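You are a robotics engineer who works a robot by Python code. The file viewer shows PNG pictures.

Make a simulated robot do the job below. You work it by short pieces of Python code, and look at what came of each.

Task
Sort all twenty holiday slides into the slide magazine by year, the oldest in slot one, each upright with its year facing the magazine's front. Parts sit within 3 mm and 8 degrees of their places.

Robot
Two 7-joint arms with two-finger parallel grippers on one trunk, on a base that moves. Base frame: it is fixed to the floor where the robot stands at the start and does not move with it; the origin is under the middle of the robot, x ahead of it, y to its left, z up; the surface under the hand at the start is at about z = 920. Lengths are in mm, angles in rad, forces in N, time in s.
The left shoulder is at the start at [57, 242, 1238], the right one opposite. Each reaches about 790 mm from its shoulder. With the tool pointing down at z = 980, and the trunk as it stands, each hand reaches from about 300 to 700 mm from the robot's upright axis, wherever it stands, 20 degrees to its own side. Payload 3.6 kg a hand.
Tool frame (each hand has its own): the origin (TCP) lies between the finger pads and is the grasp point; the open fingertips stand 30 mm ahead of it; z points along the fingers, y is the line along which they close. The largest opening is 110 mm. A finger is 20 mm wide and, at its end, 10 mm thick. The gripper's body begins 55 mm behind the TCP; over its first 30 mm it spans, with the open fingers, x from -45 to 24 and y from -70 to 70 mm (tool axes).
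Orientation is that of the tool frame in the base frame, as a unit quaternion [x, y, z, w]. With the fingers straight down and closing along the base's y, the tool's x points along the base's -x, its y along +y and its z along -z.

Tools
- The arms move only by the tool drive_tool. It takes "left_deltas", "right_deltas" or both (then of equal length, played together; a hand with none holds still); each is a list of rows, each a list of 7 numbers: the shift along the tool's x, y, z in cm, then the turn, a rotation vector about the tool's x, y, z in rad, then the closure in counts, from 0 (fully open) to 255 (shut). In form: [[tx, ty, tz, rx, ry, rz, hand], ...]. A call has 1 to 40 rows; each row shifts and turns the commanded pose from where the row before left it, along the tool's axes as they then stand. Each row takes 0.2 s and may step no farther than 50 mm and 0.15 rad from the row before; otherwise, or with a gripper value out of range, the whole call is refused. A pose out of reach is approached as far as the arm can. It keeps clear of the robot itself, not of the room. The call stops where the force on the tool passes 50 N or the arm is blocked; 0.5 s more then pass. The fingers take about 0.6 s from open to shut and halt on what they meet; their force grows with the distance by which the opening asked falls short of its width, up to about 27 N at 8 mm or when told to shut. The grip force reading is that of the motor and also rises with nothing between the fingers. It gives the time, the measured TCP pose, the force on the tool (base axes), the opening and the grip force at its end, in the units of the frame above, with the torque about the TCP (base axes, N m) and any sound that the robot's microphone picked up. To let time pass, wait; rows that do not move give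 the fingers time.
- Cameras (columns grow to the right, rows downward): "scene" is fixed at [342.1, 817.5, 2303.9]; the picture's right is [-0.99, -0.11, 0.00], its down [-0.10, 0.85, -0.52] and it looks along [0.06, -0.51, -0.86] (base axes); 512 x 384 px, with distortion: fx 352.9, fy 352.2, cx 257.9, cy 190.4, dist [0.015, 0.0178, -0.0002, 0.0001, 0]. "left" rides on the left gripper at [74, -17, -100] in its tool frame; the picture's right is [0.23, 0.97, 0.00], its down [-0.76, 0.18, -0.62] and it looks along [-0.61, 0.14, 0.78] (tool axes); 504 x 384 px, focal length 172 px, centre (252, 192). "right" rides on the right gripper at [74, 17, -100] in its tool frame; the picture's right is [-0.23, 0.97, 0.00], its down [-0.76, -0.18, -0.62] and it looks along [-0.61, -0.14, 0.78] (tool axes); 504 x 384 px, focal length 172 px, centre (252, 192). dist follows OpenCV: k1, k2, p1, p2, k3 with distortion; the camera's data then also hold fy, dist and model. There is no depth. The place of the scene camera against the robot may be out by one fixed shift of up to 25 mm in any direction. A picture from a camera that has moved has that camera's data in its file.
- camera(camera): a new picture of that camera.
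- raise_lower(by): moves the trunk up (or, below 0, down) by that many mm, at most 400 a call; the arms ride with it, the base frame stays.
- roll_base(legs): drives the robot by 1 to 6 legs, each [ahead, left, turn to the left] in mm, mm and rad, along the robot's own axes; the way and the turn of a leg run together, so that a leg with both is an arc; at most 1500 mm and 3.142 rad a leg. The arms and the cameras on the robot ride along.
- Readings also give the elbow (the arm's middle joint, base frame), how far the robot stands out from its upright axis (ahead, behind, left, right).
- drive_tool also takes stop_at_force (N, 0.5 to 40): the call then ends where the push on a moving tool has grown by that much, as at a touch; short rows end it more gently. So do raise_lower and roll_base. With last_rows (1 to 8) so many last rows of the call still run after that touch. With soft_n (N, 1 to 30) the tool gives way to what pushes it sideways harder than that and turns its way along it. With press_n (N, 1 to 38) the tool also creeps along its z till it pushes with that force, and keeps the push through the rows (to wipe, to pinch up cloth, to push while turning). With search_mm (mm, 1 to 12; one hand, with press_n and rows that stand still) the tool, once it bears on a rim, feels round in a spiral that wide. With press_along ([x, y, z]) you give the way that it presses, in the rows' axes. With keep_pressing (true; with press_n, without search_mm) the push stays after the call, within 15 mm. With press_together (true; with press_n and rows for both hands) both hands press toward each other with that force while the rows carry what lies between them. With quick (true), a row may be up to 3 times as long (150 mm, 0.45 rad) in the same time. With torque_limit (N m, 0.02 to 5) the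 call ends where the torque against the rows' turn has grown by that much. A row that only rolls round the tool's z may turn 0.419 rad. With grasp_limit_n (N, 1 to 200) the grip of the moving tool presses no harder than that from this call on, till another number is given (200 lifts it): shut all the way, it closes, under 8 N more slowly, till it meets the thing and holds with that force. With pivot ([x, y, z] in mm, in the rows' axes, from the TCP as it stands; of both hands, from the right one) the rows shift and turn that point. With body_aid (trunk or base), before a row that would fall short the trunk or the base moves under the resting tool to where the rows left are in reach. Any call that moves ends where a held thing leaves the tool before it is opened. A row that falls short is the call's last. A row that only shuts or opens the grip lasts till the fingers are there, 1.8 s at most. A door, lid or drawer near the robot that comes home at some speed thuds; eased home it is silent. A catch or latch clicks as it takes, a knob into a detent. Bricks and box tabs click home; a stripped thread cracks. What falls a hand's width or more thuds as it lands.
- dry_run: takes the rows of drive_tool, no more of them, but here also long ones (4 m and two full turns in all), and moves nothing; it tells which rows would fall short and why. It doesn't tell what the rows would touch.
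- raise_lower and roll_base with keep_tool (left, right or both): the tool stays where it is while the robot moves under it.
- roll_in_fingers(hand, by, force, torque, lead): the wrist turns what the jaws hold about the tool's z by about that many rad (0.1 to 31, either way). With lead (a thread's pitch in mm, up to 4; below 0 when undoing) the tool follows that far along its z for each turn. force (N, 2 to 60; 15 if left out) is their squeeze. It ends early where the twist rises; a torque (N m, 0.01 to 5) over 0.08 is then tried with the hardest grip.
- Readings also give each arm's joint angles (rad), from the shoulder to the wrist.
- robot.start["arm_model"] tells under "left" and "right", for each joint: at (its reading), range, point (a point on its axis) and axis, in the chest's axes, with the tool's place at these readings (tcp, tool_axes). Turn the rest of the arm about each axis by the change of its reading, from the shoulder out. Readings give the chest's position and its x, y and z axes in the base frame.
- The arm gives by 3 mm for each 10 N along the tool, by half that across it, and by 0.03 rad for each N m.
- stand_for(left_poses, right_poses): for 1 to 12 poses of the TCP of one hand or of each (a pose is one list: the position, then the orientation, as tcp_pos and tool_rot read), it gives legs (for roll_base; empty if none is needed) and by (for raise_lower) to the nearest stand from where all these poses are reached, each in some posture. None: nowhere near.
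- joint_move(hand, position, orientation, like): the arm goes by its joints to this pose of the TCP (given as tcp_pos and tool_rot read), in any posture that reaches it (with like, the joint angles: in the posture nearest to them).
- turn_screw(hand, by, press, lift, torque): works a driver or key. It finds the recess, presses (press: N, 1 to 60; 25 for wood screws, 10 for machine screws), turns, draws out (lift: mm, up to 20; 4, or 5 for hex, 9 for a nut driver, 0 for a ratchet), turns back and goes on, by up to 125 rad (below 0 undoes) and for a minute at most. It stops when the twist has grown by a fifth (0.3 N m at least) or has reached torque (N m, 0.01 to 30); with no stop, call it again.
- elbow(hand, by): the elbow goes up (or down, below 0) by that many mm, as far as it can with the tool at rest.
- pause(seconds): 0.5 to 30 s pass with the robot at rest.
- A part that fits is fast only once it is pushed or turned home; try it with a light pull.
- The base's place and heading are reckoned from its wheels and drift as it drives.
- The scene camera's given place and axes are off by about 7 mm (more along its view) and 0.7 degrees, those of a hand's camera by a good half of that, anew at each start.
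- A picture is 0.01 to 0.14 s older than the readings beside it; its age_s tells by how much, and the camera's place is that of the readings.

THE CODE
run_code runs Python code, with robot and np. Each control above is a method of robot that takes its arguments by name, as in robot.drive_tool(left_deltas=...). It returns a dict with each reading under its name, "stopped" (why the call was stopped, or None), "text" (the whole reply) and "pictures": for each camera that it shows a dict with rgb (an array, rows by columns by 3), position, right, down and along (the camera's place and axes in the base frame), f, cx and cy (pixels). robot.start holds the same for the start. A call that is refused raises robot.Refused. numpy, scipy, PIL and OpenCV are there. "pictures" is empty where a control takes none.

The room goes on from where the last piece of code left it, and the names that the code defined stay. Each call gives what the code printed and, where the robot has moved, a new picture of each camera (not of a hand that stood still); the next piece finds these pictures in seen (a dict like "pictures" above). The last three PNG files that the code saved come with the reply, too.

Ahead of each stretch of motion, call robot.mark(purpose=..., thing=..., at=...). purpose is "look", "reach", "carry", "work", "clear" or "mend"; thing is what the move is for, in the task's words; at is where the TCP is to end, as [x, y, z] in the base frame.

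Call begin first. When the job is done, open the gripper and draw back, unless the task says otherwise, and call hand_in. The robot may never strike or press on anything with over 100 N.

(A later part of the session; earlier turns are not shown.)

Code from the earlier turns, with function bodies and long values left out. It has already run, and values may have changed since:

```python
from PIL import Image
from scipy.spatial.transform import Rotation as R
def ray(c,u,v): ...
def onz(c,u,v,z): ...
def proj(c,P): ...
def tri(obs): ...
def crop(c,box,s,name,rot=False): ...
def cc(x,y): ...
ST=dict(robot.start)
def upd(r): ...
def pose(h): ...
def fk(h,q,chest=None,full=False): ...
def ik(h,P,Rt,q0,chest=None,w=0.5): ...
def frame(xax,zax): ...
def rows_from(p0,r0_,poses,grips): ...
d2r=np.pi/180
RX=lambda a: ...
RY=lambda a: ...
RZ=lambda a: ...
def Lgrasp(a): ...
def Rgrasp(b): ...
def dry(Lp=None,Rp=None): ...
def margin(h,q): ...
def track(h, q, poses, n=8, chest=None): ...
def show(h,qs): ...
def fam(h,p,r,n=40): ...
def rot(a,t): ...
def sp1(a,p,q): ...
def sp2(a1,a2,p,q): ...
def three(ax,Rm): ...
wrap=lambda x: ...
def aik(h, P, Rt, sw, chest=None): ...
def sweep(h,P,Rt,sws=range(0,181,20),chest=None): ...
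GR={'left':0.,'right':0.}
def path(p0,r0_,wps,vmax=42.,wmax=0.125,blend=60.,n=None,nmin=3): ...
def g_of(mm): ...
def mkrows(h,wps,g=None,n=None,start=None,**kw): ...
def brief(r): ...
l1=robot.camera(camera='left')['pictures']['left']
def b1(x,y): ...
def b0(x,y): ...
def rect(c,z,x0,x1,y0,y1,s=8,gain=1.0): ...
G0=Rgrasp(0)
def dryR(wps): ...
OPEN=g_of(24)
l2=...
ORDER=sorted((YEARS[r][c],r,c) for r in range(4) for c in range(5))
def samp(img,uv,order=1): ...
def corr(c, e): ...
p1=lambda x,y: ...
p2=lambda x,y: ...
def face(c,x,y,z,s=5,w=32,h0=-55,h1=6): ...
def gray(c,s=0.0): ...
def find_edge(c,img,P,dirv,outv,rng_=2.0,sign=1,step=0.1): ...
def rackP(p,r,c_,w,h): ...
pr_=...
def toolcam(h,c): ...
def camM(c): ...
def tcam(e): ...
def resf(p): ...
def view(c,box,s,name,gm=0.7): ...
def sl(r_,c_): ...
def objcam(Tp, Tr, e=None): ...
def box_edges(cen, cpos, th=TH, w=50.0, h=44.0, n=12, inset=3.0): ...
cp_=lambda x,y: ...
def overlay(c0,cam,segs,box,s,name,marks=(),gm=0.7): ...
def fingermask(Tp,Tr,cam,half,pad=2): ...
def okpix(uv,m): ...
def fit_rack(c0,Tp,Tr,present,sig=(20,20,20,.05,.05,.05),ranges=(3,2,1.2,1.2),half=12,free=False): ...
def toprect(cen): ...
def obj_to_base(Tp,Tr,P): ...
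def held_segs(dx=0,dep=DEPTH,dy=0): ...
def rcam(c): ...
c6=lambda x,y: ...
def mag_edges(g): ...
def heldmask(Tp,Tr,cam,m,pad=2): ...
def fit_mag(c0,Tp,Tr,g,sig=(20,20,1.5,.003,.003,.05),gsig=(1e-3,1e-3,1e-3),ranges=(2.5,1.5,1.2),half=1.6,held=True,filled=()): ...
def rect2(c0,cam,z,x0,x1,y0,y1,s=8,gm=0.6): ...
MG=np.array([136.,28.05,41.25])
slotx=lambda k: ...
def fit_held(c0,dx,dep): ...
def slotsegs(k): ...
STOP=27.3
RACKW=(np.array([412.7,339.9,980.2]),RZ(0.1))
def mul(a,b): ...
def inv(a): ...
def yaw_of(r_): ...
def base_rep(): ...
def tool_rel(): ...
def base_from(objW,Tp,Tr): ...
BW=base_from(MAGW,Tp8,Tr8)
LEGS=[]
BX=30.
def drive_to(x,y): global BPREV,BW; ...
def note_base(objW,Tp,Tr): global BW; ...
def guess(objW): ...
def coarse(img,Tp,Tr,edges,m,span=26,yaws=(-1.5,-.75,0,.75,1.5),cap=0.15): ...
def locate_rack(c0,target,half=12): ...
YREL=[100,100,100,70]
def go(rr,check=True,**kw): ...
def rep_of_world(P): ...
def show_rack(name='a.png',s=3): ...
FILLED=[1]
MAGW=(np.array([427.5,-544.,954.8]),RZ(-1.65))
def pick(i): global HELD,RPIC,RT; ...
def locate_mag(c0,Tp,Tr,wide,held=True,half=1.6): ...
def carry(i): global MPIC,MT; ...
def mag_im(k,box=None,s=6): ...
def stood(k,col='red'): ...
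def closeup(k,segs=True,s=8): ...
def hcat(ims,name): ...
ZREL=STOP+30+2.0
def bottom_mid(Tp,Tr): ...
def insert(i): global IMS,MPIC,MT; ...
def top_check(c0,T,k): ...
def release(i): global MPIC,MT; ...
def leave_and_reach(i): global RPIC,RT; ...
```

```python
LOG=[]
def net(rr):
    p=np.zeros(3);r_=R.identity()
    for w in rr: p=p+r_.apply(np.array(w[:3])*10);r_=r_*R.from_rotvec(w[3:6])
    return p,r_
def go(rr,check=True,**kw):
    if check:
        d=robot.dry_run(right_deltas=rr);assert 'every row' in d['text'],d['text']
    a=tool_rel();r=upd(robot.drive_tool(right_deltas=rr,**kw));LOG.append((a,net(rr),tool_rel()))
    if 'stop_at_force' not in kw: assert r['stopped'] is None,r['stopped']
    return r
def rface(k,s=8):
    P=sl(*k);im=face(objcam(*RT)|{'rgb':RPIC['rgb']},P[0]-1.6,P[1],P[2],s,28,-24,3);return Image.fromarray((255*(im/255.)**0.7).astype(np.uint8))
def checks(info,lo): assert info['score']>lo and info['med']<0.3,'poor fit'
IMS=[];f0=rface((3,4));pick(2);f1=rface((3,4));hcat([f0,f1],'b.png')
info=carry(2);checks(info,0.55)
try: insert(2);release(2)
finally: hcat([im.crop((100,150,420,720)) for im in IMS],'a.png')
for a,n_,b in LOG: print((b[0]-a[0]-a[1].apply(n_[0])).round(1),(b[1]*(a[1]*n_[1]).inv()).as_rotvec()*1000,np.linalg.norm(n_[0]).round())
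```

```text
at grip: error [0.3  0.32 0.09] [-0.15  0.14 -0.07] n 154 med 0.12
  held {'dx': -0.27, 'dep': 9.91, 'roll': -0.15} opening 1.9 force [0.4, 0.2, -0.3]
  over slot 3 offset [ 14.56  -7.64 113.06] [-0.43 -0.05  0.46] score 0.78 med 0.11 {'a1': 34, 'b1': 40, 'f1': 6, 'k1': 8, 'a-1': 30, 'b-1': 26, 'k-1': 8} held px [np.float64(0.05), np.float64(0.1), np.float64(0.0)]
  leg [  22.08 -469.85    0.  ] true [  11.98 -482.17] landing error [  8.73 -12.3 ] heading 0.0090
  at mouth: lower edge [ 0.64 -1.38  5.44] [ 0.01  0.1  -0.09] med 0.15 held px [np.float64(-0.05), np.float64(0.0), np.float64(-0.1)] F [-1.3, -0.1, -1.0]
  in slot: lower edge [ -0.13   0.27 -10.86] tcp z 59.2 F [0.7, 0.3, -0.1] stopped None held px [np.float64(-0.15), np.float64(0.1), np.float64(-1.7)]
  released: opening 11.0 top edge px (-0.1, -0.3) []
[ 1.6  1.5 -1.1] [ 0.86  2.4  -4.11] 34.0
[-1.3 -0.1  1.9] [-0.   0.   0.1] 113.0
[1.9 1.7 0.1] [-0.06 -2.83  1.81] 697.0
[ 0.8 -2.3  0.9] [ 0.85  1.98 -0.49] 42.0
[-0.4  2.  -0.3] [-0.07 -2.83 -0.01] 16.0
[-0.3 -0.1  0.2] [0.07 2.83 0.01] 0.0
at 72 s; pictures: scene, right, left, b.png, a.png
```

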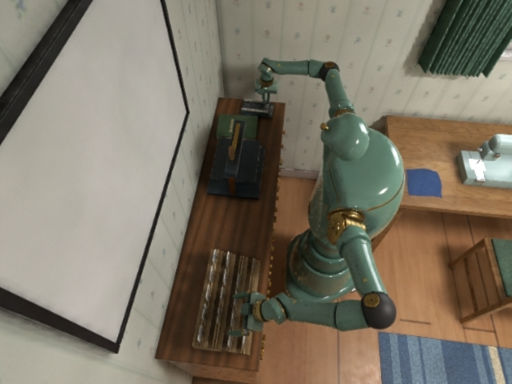

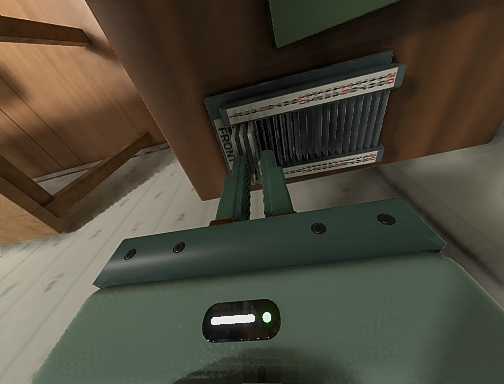

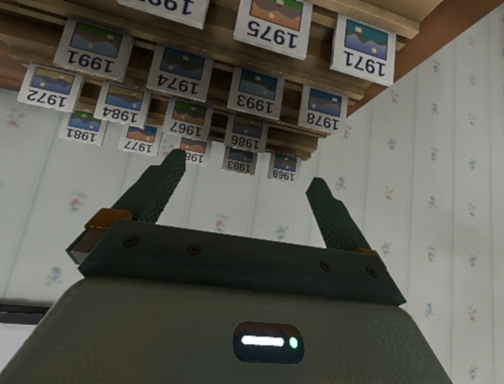

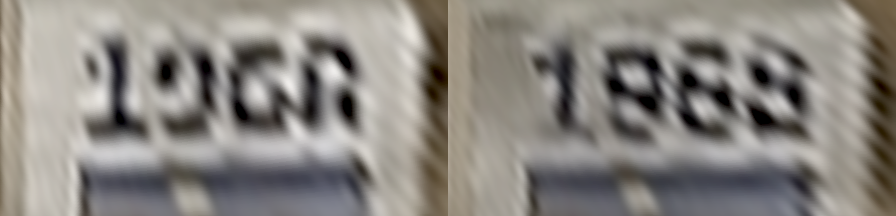

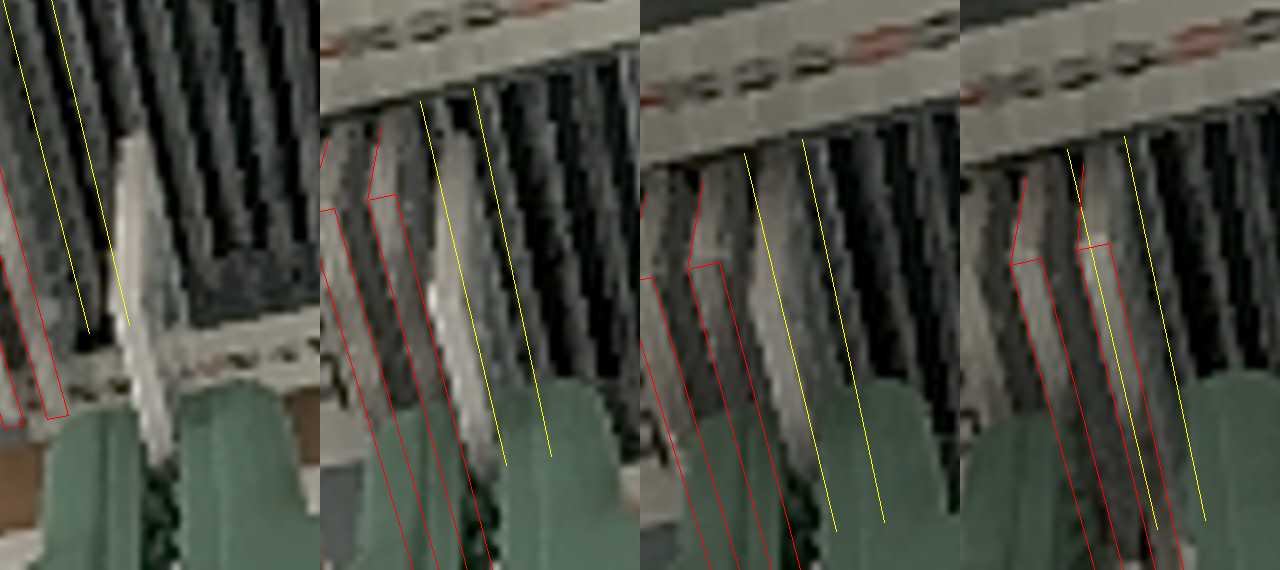

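```python
def left_faces(keys,c0=None,s=6):
    c0=c0 or robot.camera(camera='left')['pictures']['left'];c=corr(c0,pr_[9:15]);T=mul(inv(RACKW),mul(BW,inv(base_rep())))
    cam=dict(c);cam['position']=T[0]+T[1].apply(c['position'])
    for k in('right','down','along'): cam[k]=T[1].apply(c[k])
    ims=[]
    for k in keys:
        P=sl(*k);im=face(cam,P[0]-1.6,P[1],P[2],s,38,-30,10);ims.append(Image.fromarray((255*np.clip(im/np.percentile(im,98),0,1)).astype(np.uint8)))
    return ims
lc=robot.camera(camera='left')['pictures']['left']
hcat(left_faces([(3,4),(3,3),(3,2)],lc),'a.png');crop(lc,(60,100,340,190),5,'b.png',True)
hcat([Image.fromarray(face(corr(c_,pr_[9:15]),565,622.5,1018,10,30,-10,22)) for c_ in(l1,l2)],'c.png')
def odo():
    L=[l for l in LEGS[1:]];dy=np.array([l[0][1] for l in L]);A=np.c_[dy/300,np.sign(dy)]
    Y=np.array([[l[1][0]-l[0][0]+l[0][1]*l[0][2]/2,l[1][1]-l[0][1],l[2]-l[0][2]] for l in L])
    return np.linalg.solve(A.T@A+0.05*np.eye(2),A.T@Y)
print(odo()*[1,1,1000])
def drive_to(x,y):
    global BW,BPREV
    d=BW[1].inv().apply(np.array([x,y,0])-BW[0]);th=yaw_of(BW[1]);e=np.array([d[1]/300,np.sign(d[1])])@odo();turn=-(th+e[2]) if abs(th+e[2])>0.015 else 0.
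    d2=R.from_rotvec([0,0,-turn/2]).apply(d-[e[0],e[1],0]);leg=[float(d2[0]),float(d2[1]),float(turn)]
    r=upd(robot.roll_base(legs=[leg]));BPREV=(BW,leg);BW=(np.array([x,y,0.]),R.from_rotvec([0,0,th+turn+e[2]]))
    assert r['stopped'] is None,r['stopped']
def heading_after(x,y):
    d=BW[1].inv().apply(np.array([x,y,0])-BW[0]);th=yaw_of(BW[1])+(np.array([d[1]/300,np.sign(d[1])])@odo())[2];return 0. if abs(th)>0.015 else th
def leave_and_reach(i):
    global RT,RPIC
    yr,r_,c_=ORDER[i];name=f'holiday slide {yr}';T0=mul(BW,tool_rel())
    hovW=mul(RACKW,(sl(r_,c_)+[0,0,30+19],G0));Bd=np.array([BX+6,hovW[0][1]-YREL[r_],0])
    Bn=(Bd,R.from_rotvec([0,0,heading_after(*Bd[:2])]));pre=mul(BW,mul(inv(Bn),hovW))
    via2=(np.array([400,-10,1100.]),pre[1],100) if r_<2 else (np.array([405,pre[0][1]-15,1105.]),pre[1],75)
    ps=path(*T0,[(T0[0]+[0,0,55],T0[1],32),(np.array([400,-390,1100.]),G0,100),via2,pre])
    gs=OPEN+np.zeros(len(ps));gs[:2]=g_of(11);gs[2]=g_of(17)
    robot.mark(purpose='reach',thing=name,at=rep_of_world(hovW[0]).tolist())
    go(rows_from(*T0,ps,gs));GR['right']=OPEN
    drive_to(*Bd[:2])
    RPIC=robot.camera(camera='right')['pictures']['right'];Tp,Tr,info=locate_rack(RPIC,(r_,c_));RT=(Tp,Tr)
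    print(yr,'hover offset',Tp-sl(r_,c_),(Tr*G0.inv()).as_rotvec()/d2r,'score %.2f n %d med %.2f'%(info['score'],info['n'],info['med']));note_base(RACKW,Tp,Tr)
    return info
```

```text
[[ 1.81 10.31 -5.1 ]
 [ 9.37 -6.95  1.79]]
at 72 s; pictures: a.png, b.png, c.png
```

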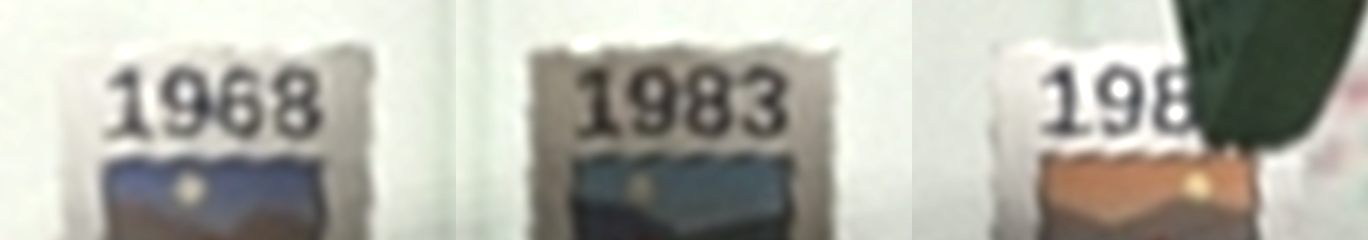

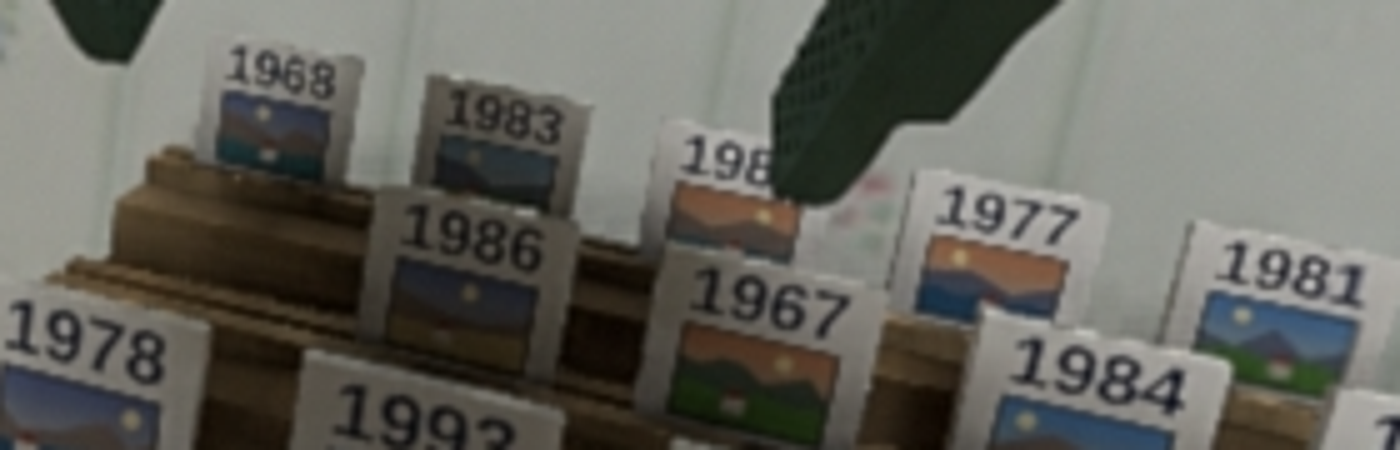

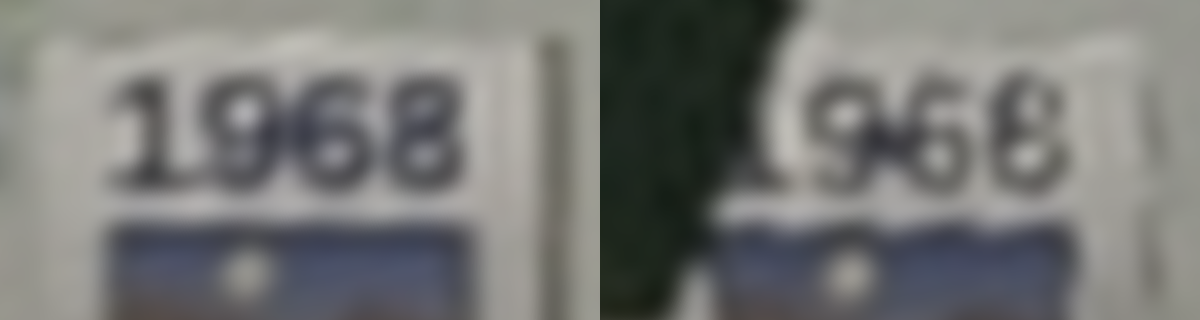

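```python
def cycle(i,start=0):
    global IMS
    IMS=[];ims=[]
    try:
        if start<=0:
            info=leave_and_reach(i);ims.append(show_rack(None,2).crop((90,0,510,440)));checks(info,0.15)
        if start<=1: pick(i)
        if start<=2:
            info=carry(i);checks(info,0.45)
        insert(i);release(i)
        e=top_check(MPIC,MT,i+1);assert abs(e[0])<1.5,'has not settled?'
    finally:
        hcat(ims+[im.crop((100,180,400,620)) for im in IMS[1:]],f'c{i%3}.png')
cycle(3)
```

```text
1967 hover offset [ 3.66 -7.39 49.24] [-0.07  0.07 -0.4 ] score 0.54 n 326 med 0.14
  leg [-11.11 330.81   0.  ] true [  1.81 334.71] landing error [ 1.54 -0.66] heading -0.0033
  at grip: error [ 0.24 -0.68 -0.22] [-0.15  0.2  -0.16] n 278 med 0.15
  held {'dx': 0.73, 'dep': 10.22, 'roll': -0.15} opening 2.1 force [-0.2, 0.0, 0.0]
  over slot 4 offset [ -5.41  -6.54 112.25] [-0.39  0.06 -0.37] score 0.79 med 0.12 {'a1': 33, 'b1': 40, 'f1': 6, 'k1': 8, 'a-1': 33, 'b-1': 30, 'k-1': 8} held px [np.float64(0.0), np.float64(0.1), np.float64(0.9)]
  leg [   5.32 -319.91    0.  ] true [  -8.87 -329.83] landing error [-2.43 -5.89] heading -0.0023
  at mouth: lower edge [1.21 0.5  6.19] [-0.01  0.17  0.14] med 0.10 held px [np.float64(-0.25), np.float64(0.1), np.float64(-0.55)] F [-0.7, 0.0, -0.6]
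  in slot: lower edge [ -1.29  -0.43 -10.61] tcp z 59.2 F [0.0, 0.3, 1.1] stopped stopped in row 4 (right hand): the force on the tool changed by as much as was asked; the commanded pose now lies on the row's line, as far along as the tool got held px [np.float64(-0.3), np.float64(0.1), np.float64(2.0)]
Traceback (most recent call last):
  File "code30", line 15, in <module>
    cycle(3)
    ~~~~~^^^
  File "code30", line 11, in cycle
    insert(i);release(i)
    ~~~~~~^^^
  File "code25", line 26, in insert
    assert r['stopped'] is None and e[2]<-8 and abs(e[0])<1.5,'not in the slot'
           ^^^^^^^^^^^^^^^^^^^^^^^^^^^^^^^^^^^^^^^^^^^^^^^^^^
AssertionError: not in the slot
at 94 s; pictures: scene, right, c0.png
```

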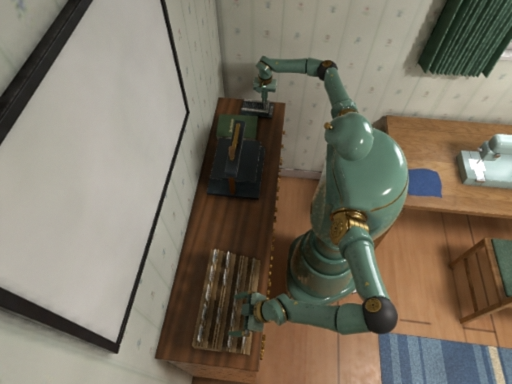

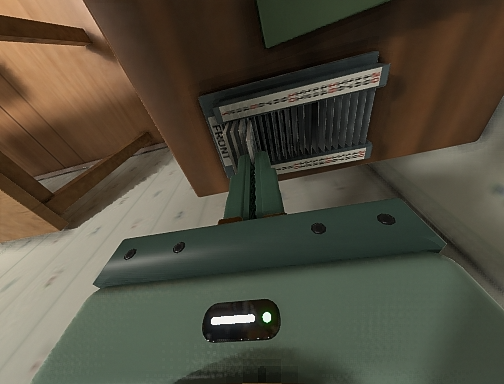

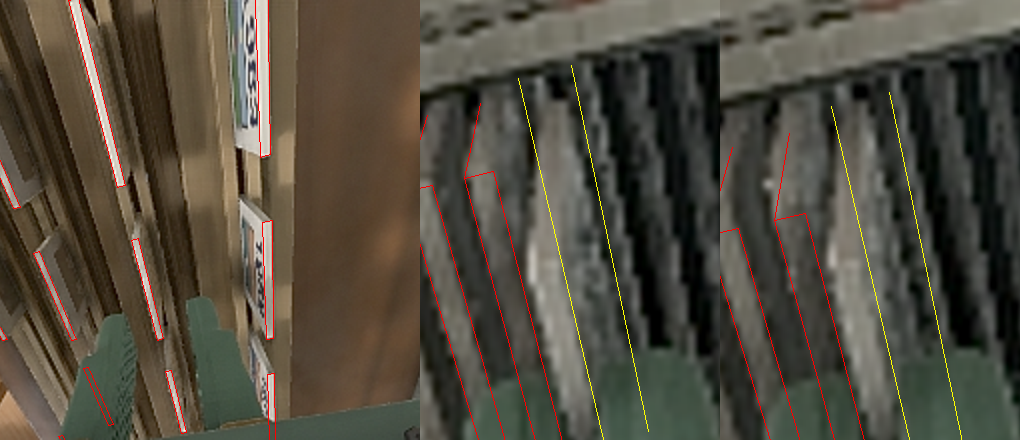

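```python
a,n_,b=LOG[-1];print('moved',b[0]-a[0],'asked',a[1].apply(n_[0]));print(ST['right_force'],ST['right_ft_torque'],ST['stopped'])
MPIC=robot.camera(camera='right')['pictures']['right']
for z in(62,64,66,68):
    Tp,Tr,info=locate_mag(MPIC,np.r_[slotx(4),-0.5,z],RX(-.2)*G0,False);print(z,Tp,(Tr*G0.inv()).as_rotvec()/d2r,info['med'],info['cnt'],bottom_mid(Tp,Tr)-[slotx(4),0,0])
Tp,Tr,info=locate_mag(MPIC,np.r_[slotx(4),-0.5,Tp[2]+0],RX(-.2)*G0,False);MT=(Tp,Tr)
cam=objcam(*MT);hs=[(Tp+Tr.apply(P),'lime') for P,_ in held_segs(HELD['dx'],HELD['dep'])]
hcat([overlay(MPIC,cam,[],(225,100,275,170),14,None),overlay(MPIC,cam,slotsegs(4)+stood(3)+stood(2)+hs,(225,100,275,170),14,None)],'a.png')
```

```text
moved [ -2.2  -1.4 -11.4] asked [ -1.25  -0.35 -16.67]
[0.0, 0.3, 1.1] [0.0, 0.04, -0.03] stopped in row 4 (right hand): the force on the tool changed by as much as was asked; the commanded pose now lies on the row's line, as far along as the tool got
62 [21.88 -3.92 55.01] [-0.17  0.09  0.08] 0.11733701840133054 {'a1': 31, 'b1': 39, 'f1': 8, 'a-1': 21} [ -1.93  -3.39 -14.77]
64 [23.98 -1.77 66.74] [0.11 0.1  0.12] 0.1342216175452129 {'a1': 33, 'b1': 40, 'f1': 7, 'k1': 8, 'a-1': 25, 'b-1': 25, 'k-1': 8} [ 0.16 -0.91 -3.03]
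66 [23.99 -1.76 66.76] [0.1  0.11 0.12] 0.1423314113410733 {'a1': 33, 'b1': 40, 'f1': 7, 'k1': 8, 'a-1': 25, 'b-1': 25, 'k-1': 8} [ 0.16 -0.9  -3.02]
68 [24.03 -1.74 66.8 ] [0.1  0.14 0.11] 0.13772658723803594 {'a1': 33, 'b1': 40, 'f1': 7, 'k1': 8, 'a-1': 25, 'b-1': 25, 'k-1': 8} [ 0.16 -0.89 -2.98]
at 94 s; pictures: a.png
```

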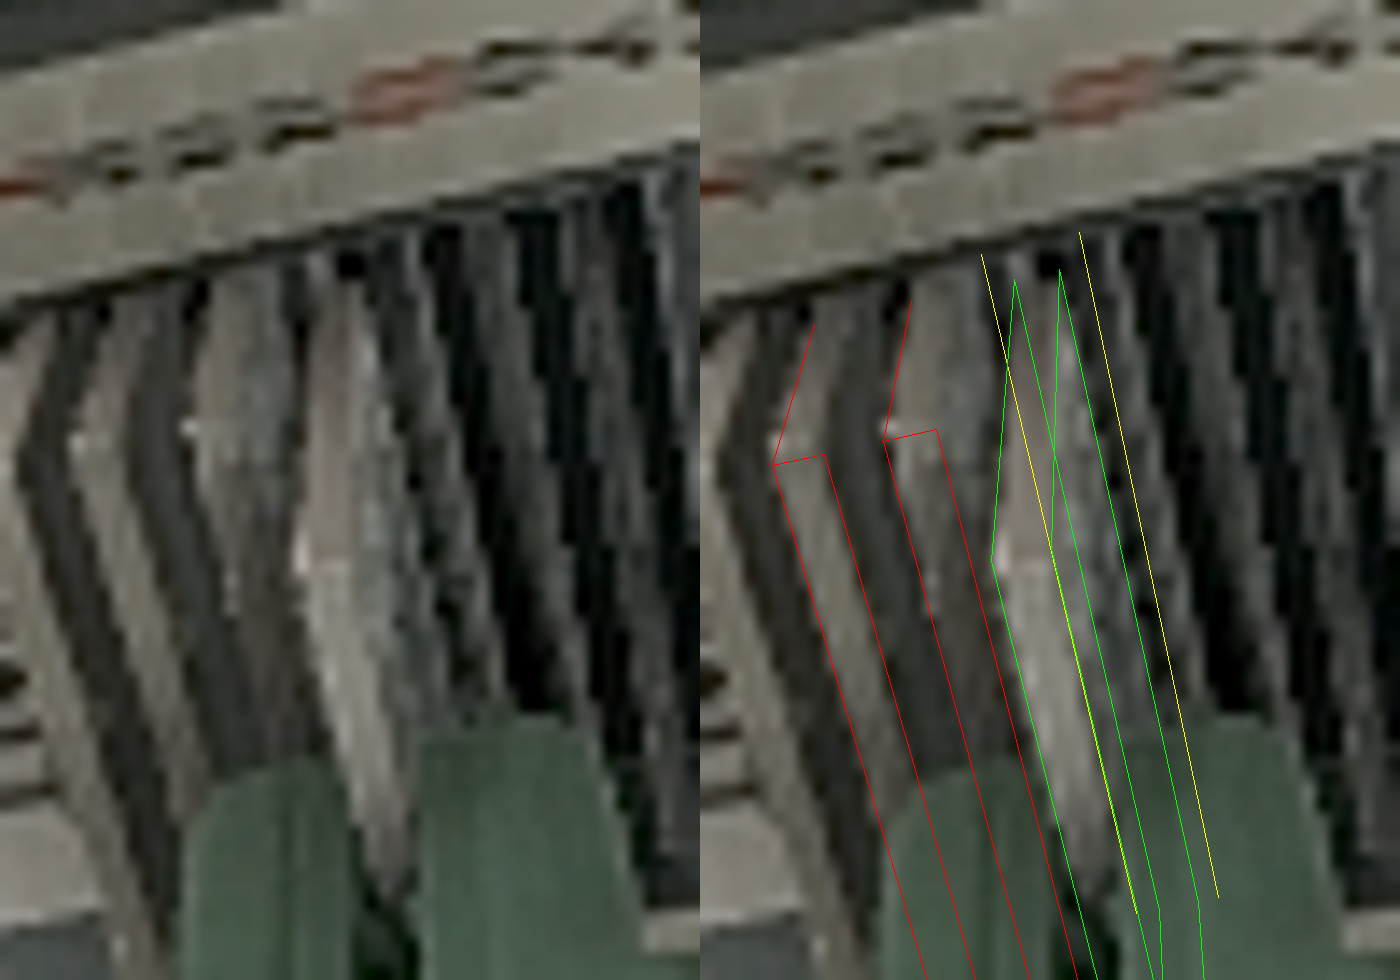

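```python
YB=0.35
def relocate(expect):
    global MT,MPIC
    a,n_,b=LOG[-1];Tp,Tr=MT;g=Tp+Tr.apply(a[1].inv().apply(b[0]-a[0]))
    if np.linalg.norm(g-expect[0])<3.5: g=(g+expect[0])/2
    MPIC=robot.camera(camera='right')['pictures']['right'];Tp,Tr,info=locate_mag(MPIC,g,expect[1],False);MT=(Tp,Tr)
    assert info['n']>90 and info['med']<0.25 and np.linalg.norm(Tp-g)<4.5,'poor fit'
    return Tp,Tr,info
def lower_in(i,dy=0.):
    k=i+1;Tp,Tr=MT;e=bottom_mid(Tp,Tr)-[slotx(k)-0.1,YB+dy,0];xy=Tp[:2]-e[:2];h=Tp[2]-ZREL
    fr=[.15,.4,.65,.87,1.] if h>11 else [0.,.3,.7,1.]
    ps=[(np.r_[xy,Tp[2]-h*f],Tr) for f in fr]
    r=go(rows_from(Tp,Tr,ps,[255]*len(ps)),False,stop_at_force=8)
    Tp,Tr,info=relocate(ps[-1]);e=bottom_mid(Tp,Tr)-[slotx(k),0,0]
    print('  in slot: lower edge',e,'tcp z %.1f'%Tp[2],'F',r['right_force'],'stopped',bool(r['stopped']),'held px',[x if x is None else float(x) for x in fit_held(MPIC,HELD['dx'],HELD['dep'])[:2]])
    IMS.append(closeup(k))
    assert r['stopped'] is None and e[2]<-8 and abs(e[0])<1.5,'not in the slot'
    FILLED.append(k)
IMS=[];robot.mark(purpose='carry',thing='holiday slide 1967',at=obj_to_base(*MT,[slotx(4),0,ZREL]).tolist())
try: lower_in(3,0.4);release(3)
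finally: hcat(IMS+[closeup(4,False)],'a.png')
```

```text
in slot: lower edge [ -0.25   1.02 -10.43] tcp z 59.3 F [0.5, 0.8, -0.4] stopped False held px [-0.5, 0.0]
  released: opening 11.2 top edge px (-0.9, 0.95) []
at 96 s; pictures: scene, right, a.png
```

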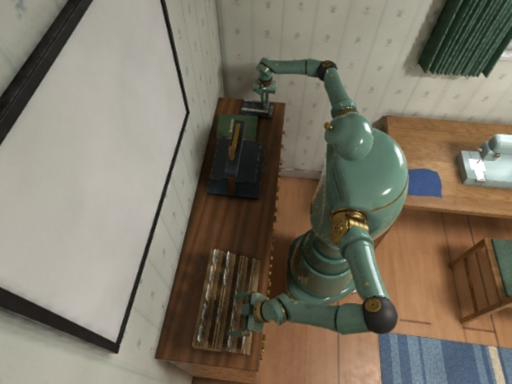

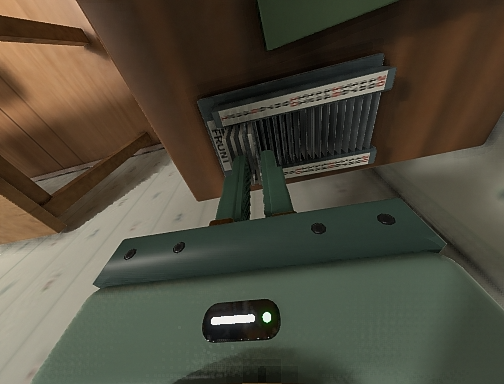

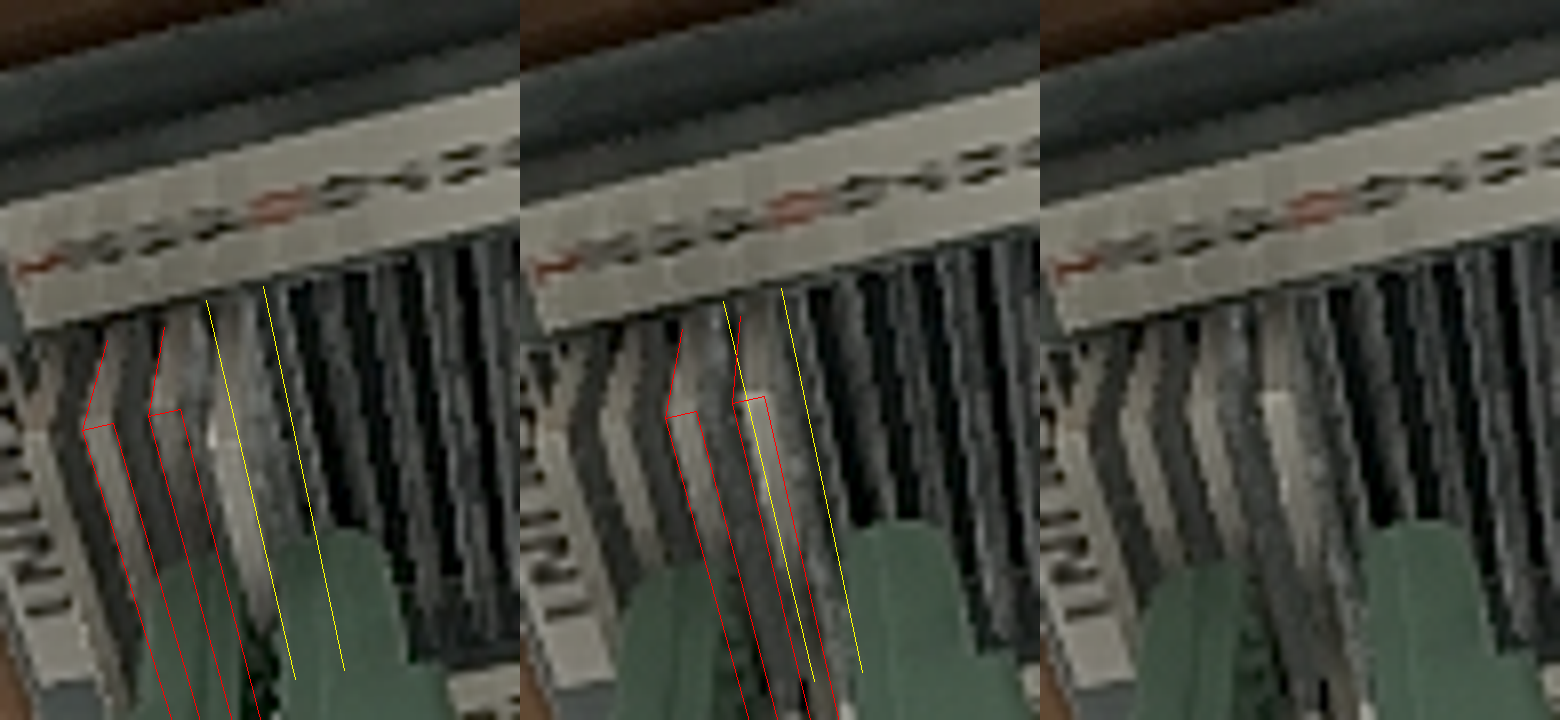

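```python
def insert(i):
    global IMS
    k=i+1;name=f'holiday slide {ORDER[i][0]}';Tp,Tr=MT;IMS=[closeup(k)];Gt=RX(-0.15)*G0
    tgt=np.array([slotx(k)-0.2,YB,5.])-Gt.apply([HELD['dx'],0.1,80-HELD['dep']]);lat=np.linalg.norm((Tp-tgt)[:2]);assert lat<26
    ps=path(Tp,Tr,[(np.r_[tgt[:2],Tp[2]-7],Gt,6),(tgt,Gt)] if lat>1.5 else [(tgt,Gt)],vmax=9. if lat>4 else 12.)
    robot.mark(purpose='carry',thing=name,at=obj_to_base(Tp,Tr,np.r_[tgt[:2],ZREL]).tolist())
    r=go(rows_from(Tp,Tr,ps,[255]*len(ps)))
    Tp,Tr,info=relocate((tgt,Gt));IMS.append(closeup(k))
    e=bottom_mid(Tp,Tr)-[slotx(k),0,0];hp=[x if x is None else float(x) for x in fit_held(MPIC,HELD['dx'],HELD['dep'])]
    print('  at mouth: lower edge',e,(Tr*G0.inv()).as_rotvec()/d2r,'med %.2f'%info['med'],'held px',hp,'F',r['right_force'])
    assert abs(e[0])<2.5 and abs(e[1])<3,'mouth pose off'
    lower_in(i)
cycle(4)
```

```text
1968 hover offset [ 4.95 -3.25 49.37] [-0.34 -0.03  0.18] score 0.54 n 201 med 0.13
  leg [ -5.49 489.93   0.  ] true [ 10.89 495.22] landing error [ 3.59 -5.36] heading -0.0054
  at grip: error [ 0.37  0.39 -0.47] [-0.37  0.26  0.13] n 150 med 0.12
  held {'dx': -0.26, 'dep': 10.46, 'roll': -0.37} opening 2.0 force [-0.2, 0.7, 0.1]
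  over slot 5 offset [ -0.5    5.1  111.69] [-0.51 -0.08 -0.45] score 0.74 med 0.07 {'a1': 31, 'b1': 40, 'f1': 5, 'k1': 8, 'a-1': 27, 'b-1': 23, 'k-1': 8} held px [np.float64(0.2), np.float64(0.3), np.float64(0.3)]
  leg [   7.08 -482.26    0.  ] true [  -3.59 -482.16] landing error [3.4  8.67] heading -0.0069
  at mouth: lower edge [0.21 0.49 5.94] [0.01 0.06 0.01] med 0.11 held px [0.0, 0.3, 0.1] F [1.0, -1.0, -0.3]
  in slot: lower edge [ 0.02  0.32 -9.73] tcp z 59.8 F [-0.6, -1.7, -0.1] stopped False held px [0.1, 0.4]
  released: opening 11.2 top edge px (-0.4, -0.05) []
at 121 s; pictures: scene, right, left, c1.png
```

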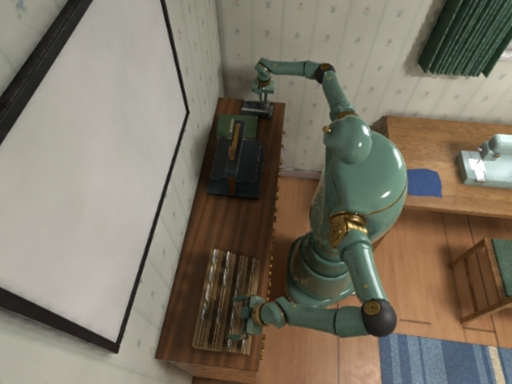

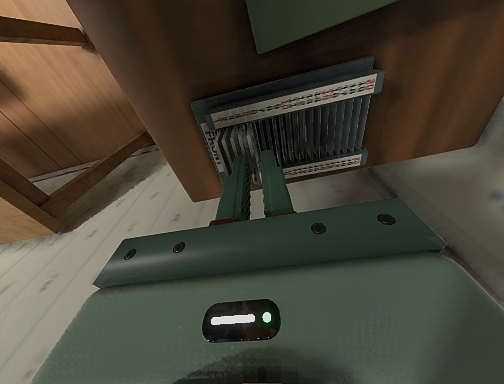

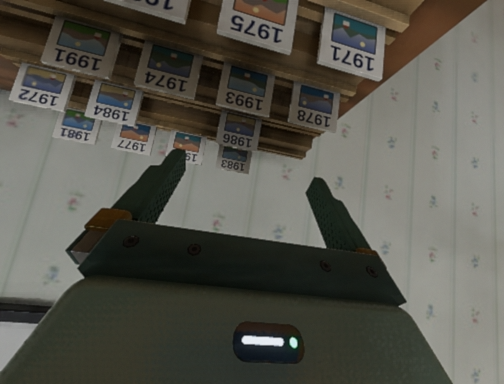

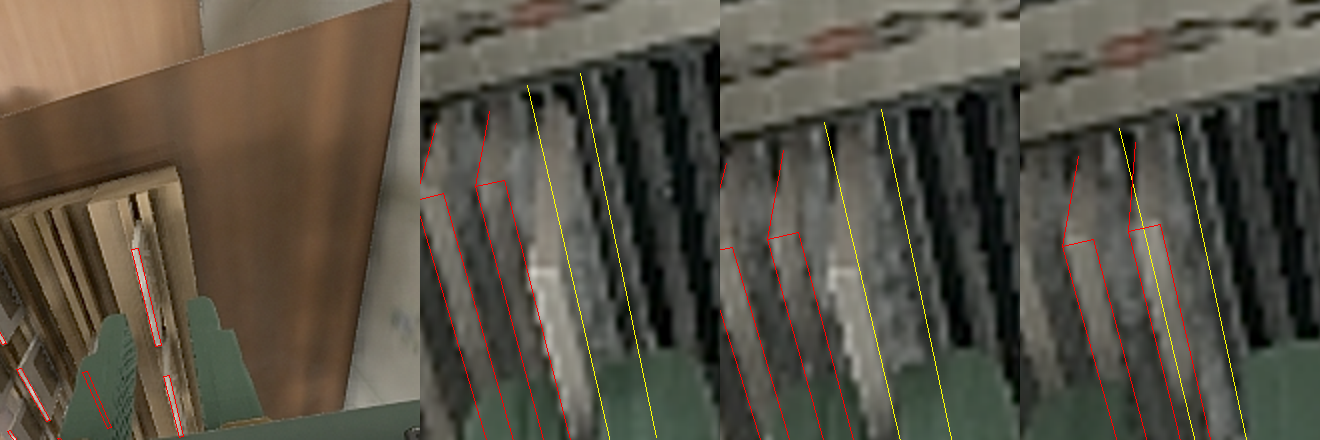

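```python
cycle(5);cycle(6)
```

```text
1971 hover offset [-2.33 -0.31 51.38] [-0.11  0.01 -0.06] score 0.45 n 127 med 0.12
  leg [-13.59 451.16   0.  ] true [ -4.72 456.9 ] landing error [-4.16 -0.31] heading -0.0112
  at grip: error [ 0.14 -0.82 -0.06] [-0.2  -0.07 -0.2 ] n 73 med 0.12
  held {'dx': 0.89, 'dep': 10.07, 'roll': -0.2} opening 2.0 force [-0.6, 0.1, -0.7]
  over slot 6 offset [ -0.19   2.88 114.26] [-0.43  0.42 -0.37] score 0.72 med 0.11 {'a1': 29, 'b1': 40, 'f1': 6, 'k1': 8, 'a-1': 25, 'b-1': 21, 'k-1': 8} held px [np.float64(0.15), np.float64(0.0), np.float64(0.2)]
  leg [  15.8  -460.95    0.  ] true [   8.22 -460.07] landing error [4.89 6.96] heading -0.0154
  at mouth: lower edge [0.37 0.27 3.34] [-0.28  0.01 -0.32] med 0.11 held px [-0.05, 0.1, 0.15] F [0.3, 0.3, -0.2]
  in slot: lower edge [-0.24 -0.25 -8.89] tcp z 61.0 F [-0.8, 0.6, 0.2] stopped False held px [-0.15, 0.3]
  released: opening 11.2 top edge px (-0.45, -0.35) []
1972 hover offset [-1.47 -1.54 51.43] [ 0.15 -0.23  0.35] score 0.84 n 236 med 0.13
  leg [-11.88 177.27   0.02] true [ -1.23 175.89] landing error [ 0.38 -4.72] heading 0.0082
  at grip: error [-0.09 -0.06 -0.15] [-0.28 -0.09 -0.01] n 212 med 0.15
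  held {'dx': 0.16, 'dep': 10.15, 'roll': -0.28} opening 2.1 force [-0.2, 0.3, -0.1]
  over slot 7 offset [ -2.43  -2.   113.26] [-0.31 -0.15 -0.2 ] score 0.77 med 0.09 {'a1': 26, 'b1': 40, 'f1': 6, 'k1': 8, 'a-1': 23, 'b-1': 23, 'k-1': 8} held px [np.float64(0.2), np.float64(0.1), np.float64(0.1)]
  leg [   4.31 -182.94    0.  ] true [  -8.87 -184.83] landing error [-0.97 -0.55] heading 0.0048
  at mouth: lower edge [-0.54  0.32  5.89] [-0.31  0.04 -0.3 ] med 0.14 held px [0.05, 0.1, 0.0] F [-0.1, 1.0, -0.5]
  in slot: lower edge [-0.01 -0.13 -9.71] tcp z 60.1 F [0.6, 0.6, 0.2] stopped False held px [0.15, 0.4]
  released: opening 10.9 top edge px (0.25, -0.7) []
at 166 s; pictures: scene, right, left, c2.png, c0.png
```

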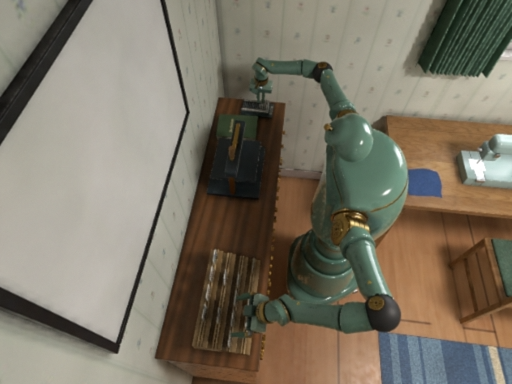

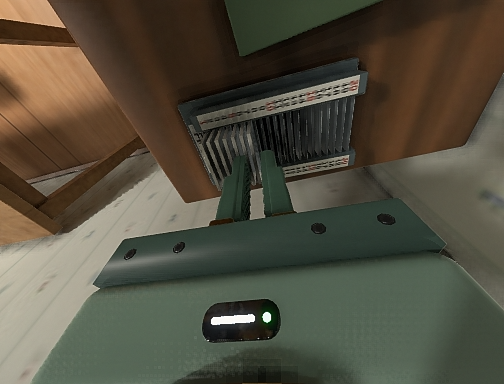

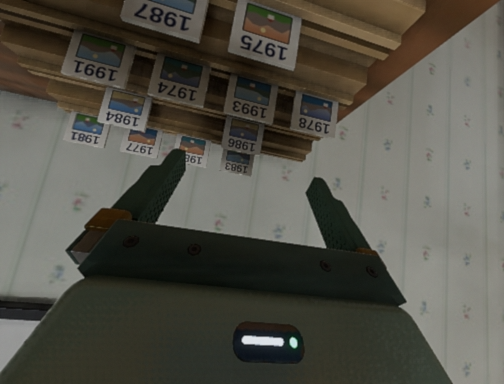

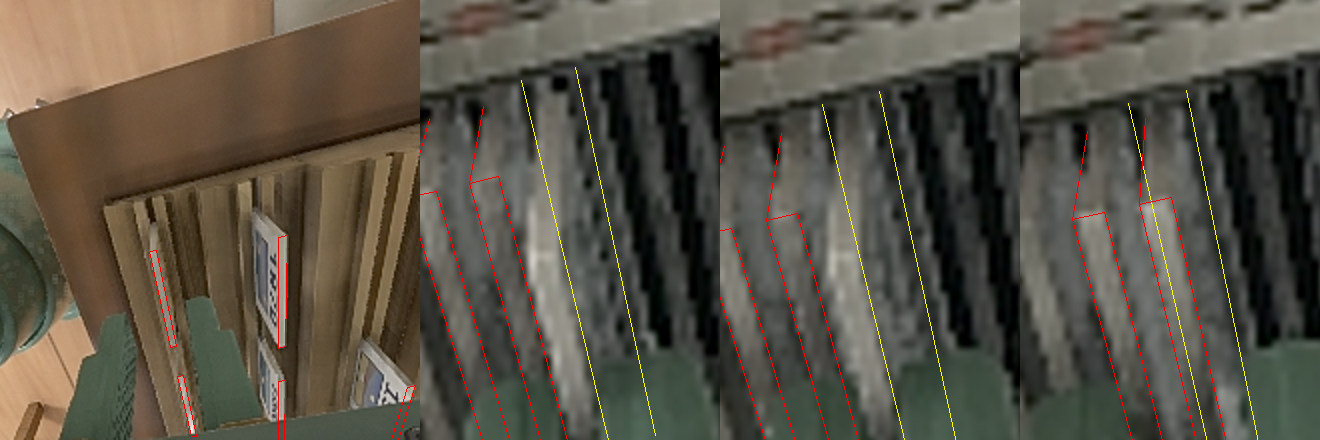

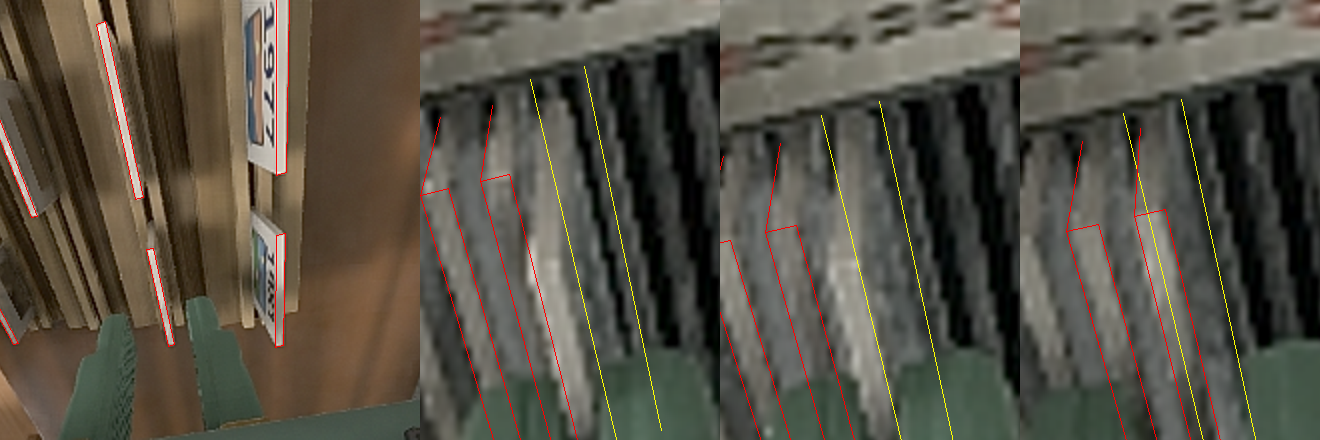

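```python
def locate_mag(c0,Tp,Tr,wide,held=True,half=1.6):
    sc_=1;Tp=np.array(Tp,float);Tp[2]=(Tp[2]+ST['right_tcp_pos'][2]-MAGW[0][2])/2
    if wide:
        cam=objcam(Tp,Tr);m=heldmask(Tp,Tr,cam,fingermask(Tp,Tr,cam,half));E=mag_edges(MG);E=E+[e for e in E if e[3][0] in'fk']*3
        sc_,Tp,Tr=coarse(gray(c0),Tp,Tr,E,m,cap=0.2);Tr=RX(-0.2)*Tr
    Tp,Tr,info=fit_mag(c0,Tp,Tr,MG,sig=(10,10,0.6,.003,.003,.02),ranges=(2.2,1.5,1.2),filled=FILLED,held=held,half=half);info['score']=sc_;return Tp,Tr,info
cycle(7);cycle(8);cycle(9)
```

```text
1974 hover offset [-3.46 -6.   53.84] [0.03 0.4  0.39] score 0.51 n 271 med 0.11
  leg [ -3.5  326.06   0.  ] true [  5.69 323.05] landing error [-2.84 -6.46] heading 0.0078
  at grip: error [ 0.23 -0.52  0.78] [-0.07  0.22 -0.14] n 200 med 0.15
  held {'dx': 0.54, 'dep': 9.22, 'roll': -0.07} opening 1.9 force [-0.1, 0.0, -0.7]
  over slot 8 offset [  1.39   7.07 112.24] [-0.45 -0.17  0.37] score 0.75 med 0.10 {'a1': 25, 'b1': 40, 'f1': 5, 'k1': 8, 'a-1': 20, 'b-1': 16, 'k-1': 8} held px [np.float64(-0.1), np.float64(0.3), np.float64(-0.5)]
  leg [   6.11 -321.22    0.  ] true [  -5.28 -318.16] landing error [0.37 5.84] heading 0.0120
  at mouth: lower edge [1.81 0.3  6.02] [-0.14 -0.01 -0.13] med 0.09 held px [0.05, 0.2, -0.5] F [0.5, -0.5, -0.6]
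  in slot: lower edge [ -0.08   0.32 -11.49] tcp z 59.3 F [0.9, 0.5, 0.3] stopped False held px [-0.2, 0.1]
  released: opening 10.9 top edge px (0.1, -0.45) []
1975 hover offset [ 3.62 -4.36 50.81] [-0.23  0.16 -0.41] score 0.50 n 203 med 0.15
  leg [ -1.25 391.05   0.  ] true [ 12.3  394.05] landing error [ 1.94 -0.4 ] heading 0.0054
  at grip: error [-0.03 -0.85  0.6 ] [-0.38 -0.12 -0.11] n 118 med 0.14
  held {'dx': 0.99, 'dep': 9.4, 'roll': -0.38} opening 2.0 force [0.6, 0.5, 0.1]
  over slot 9 offset [ -1.58   4.77 112.89] [-0.09 -0.05  0.07] score 0.71 med 0.10 {'a1': 23, 'b1': 40, 'f1': 6, 'k1': 8, 'a-1': 19, 'b-1': 15, 'k-1': 8} held px [np.float64(0.2), np.float64(0.1), np.float64(0.2)]
  leg [   1.64 -397.95    0.  ] true [  -7.6  -397.89] landing error [2.49 3.57] heading 0.0072
  at mouth: lower edge [0.82 0.36 5.71] [-0.32 -0.05  0.1 ] med 0.12 held px [0.05, 0.1, 0.4] F [0.1, 0.7, 0.0]
  in slot: lower edge [ -0.21  -0.18 -12.61] tcp z 58.0 F [0.0, 0.4, -1.0] stopped False held px [0.0, 0.1]
  released: opening 11.2 top edge px (0.15, -0.5) []
1977 hover offset [ 2.15  3.89 49.28] [-0.44  0.23 -0.34] score 0.69 n 242 med 0.13
  leg [ -6.25 287.06   0.  ] true [  3.04 292.54] landing error [-2.58  3.96] heading 0.0084
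  at grip: error [-0.39 -0.26  0.26] [ 0.06  0.12 -0.1 ] n 188 med 0.15
  held {'dx': 0.24, 'dep': 9.74, 'roll': 0.06} opening 2.2 force [-0.1, -0.1, -0.6]
  over slot 10 offset [  1.21  -0.28 110.83] [-0.02  0.06  0.35] score 0.74 med 0.11 {'a1': 20, 'b1': 40, 'f1': 5, 'k1': 8, 'a-1': 16, 'b-1': 12, 'k-1': 8} held px [np.float64(-0.05), np.float64(0.2), np.float64(-0.2)]
  leg [   5.67 -295.59    0.  ] true [  -5.73 -299.  ] landing error [ 0.19 -1.41] heading 0.0106
  at mouth: lower edge [-1.62 -0.37  5.62] [-0.23 -0.03  0.  ] med 0.14 held px [-0.05, 0.1, -0.1] F [-0.2, 0.3, 0.1]
  in slot: lower edge [  0.24   0.34 -10.05] tcp z 60.2 F [0.3, -0.2, 0.0] stopped False held px [-0.15, 0.0]
  released: opening 11.2 top edge px (-0.1, -0.1) []
at 235 s; pictures: scene, right, left, c1.png, c2.png, c0.png
```

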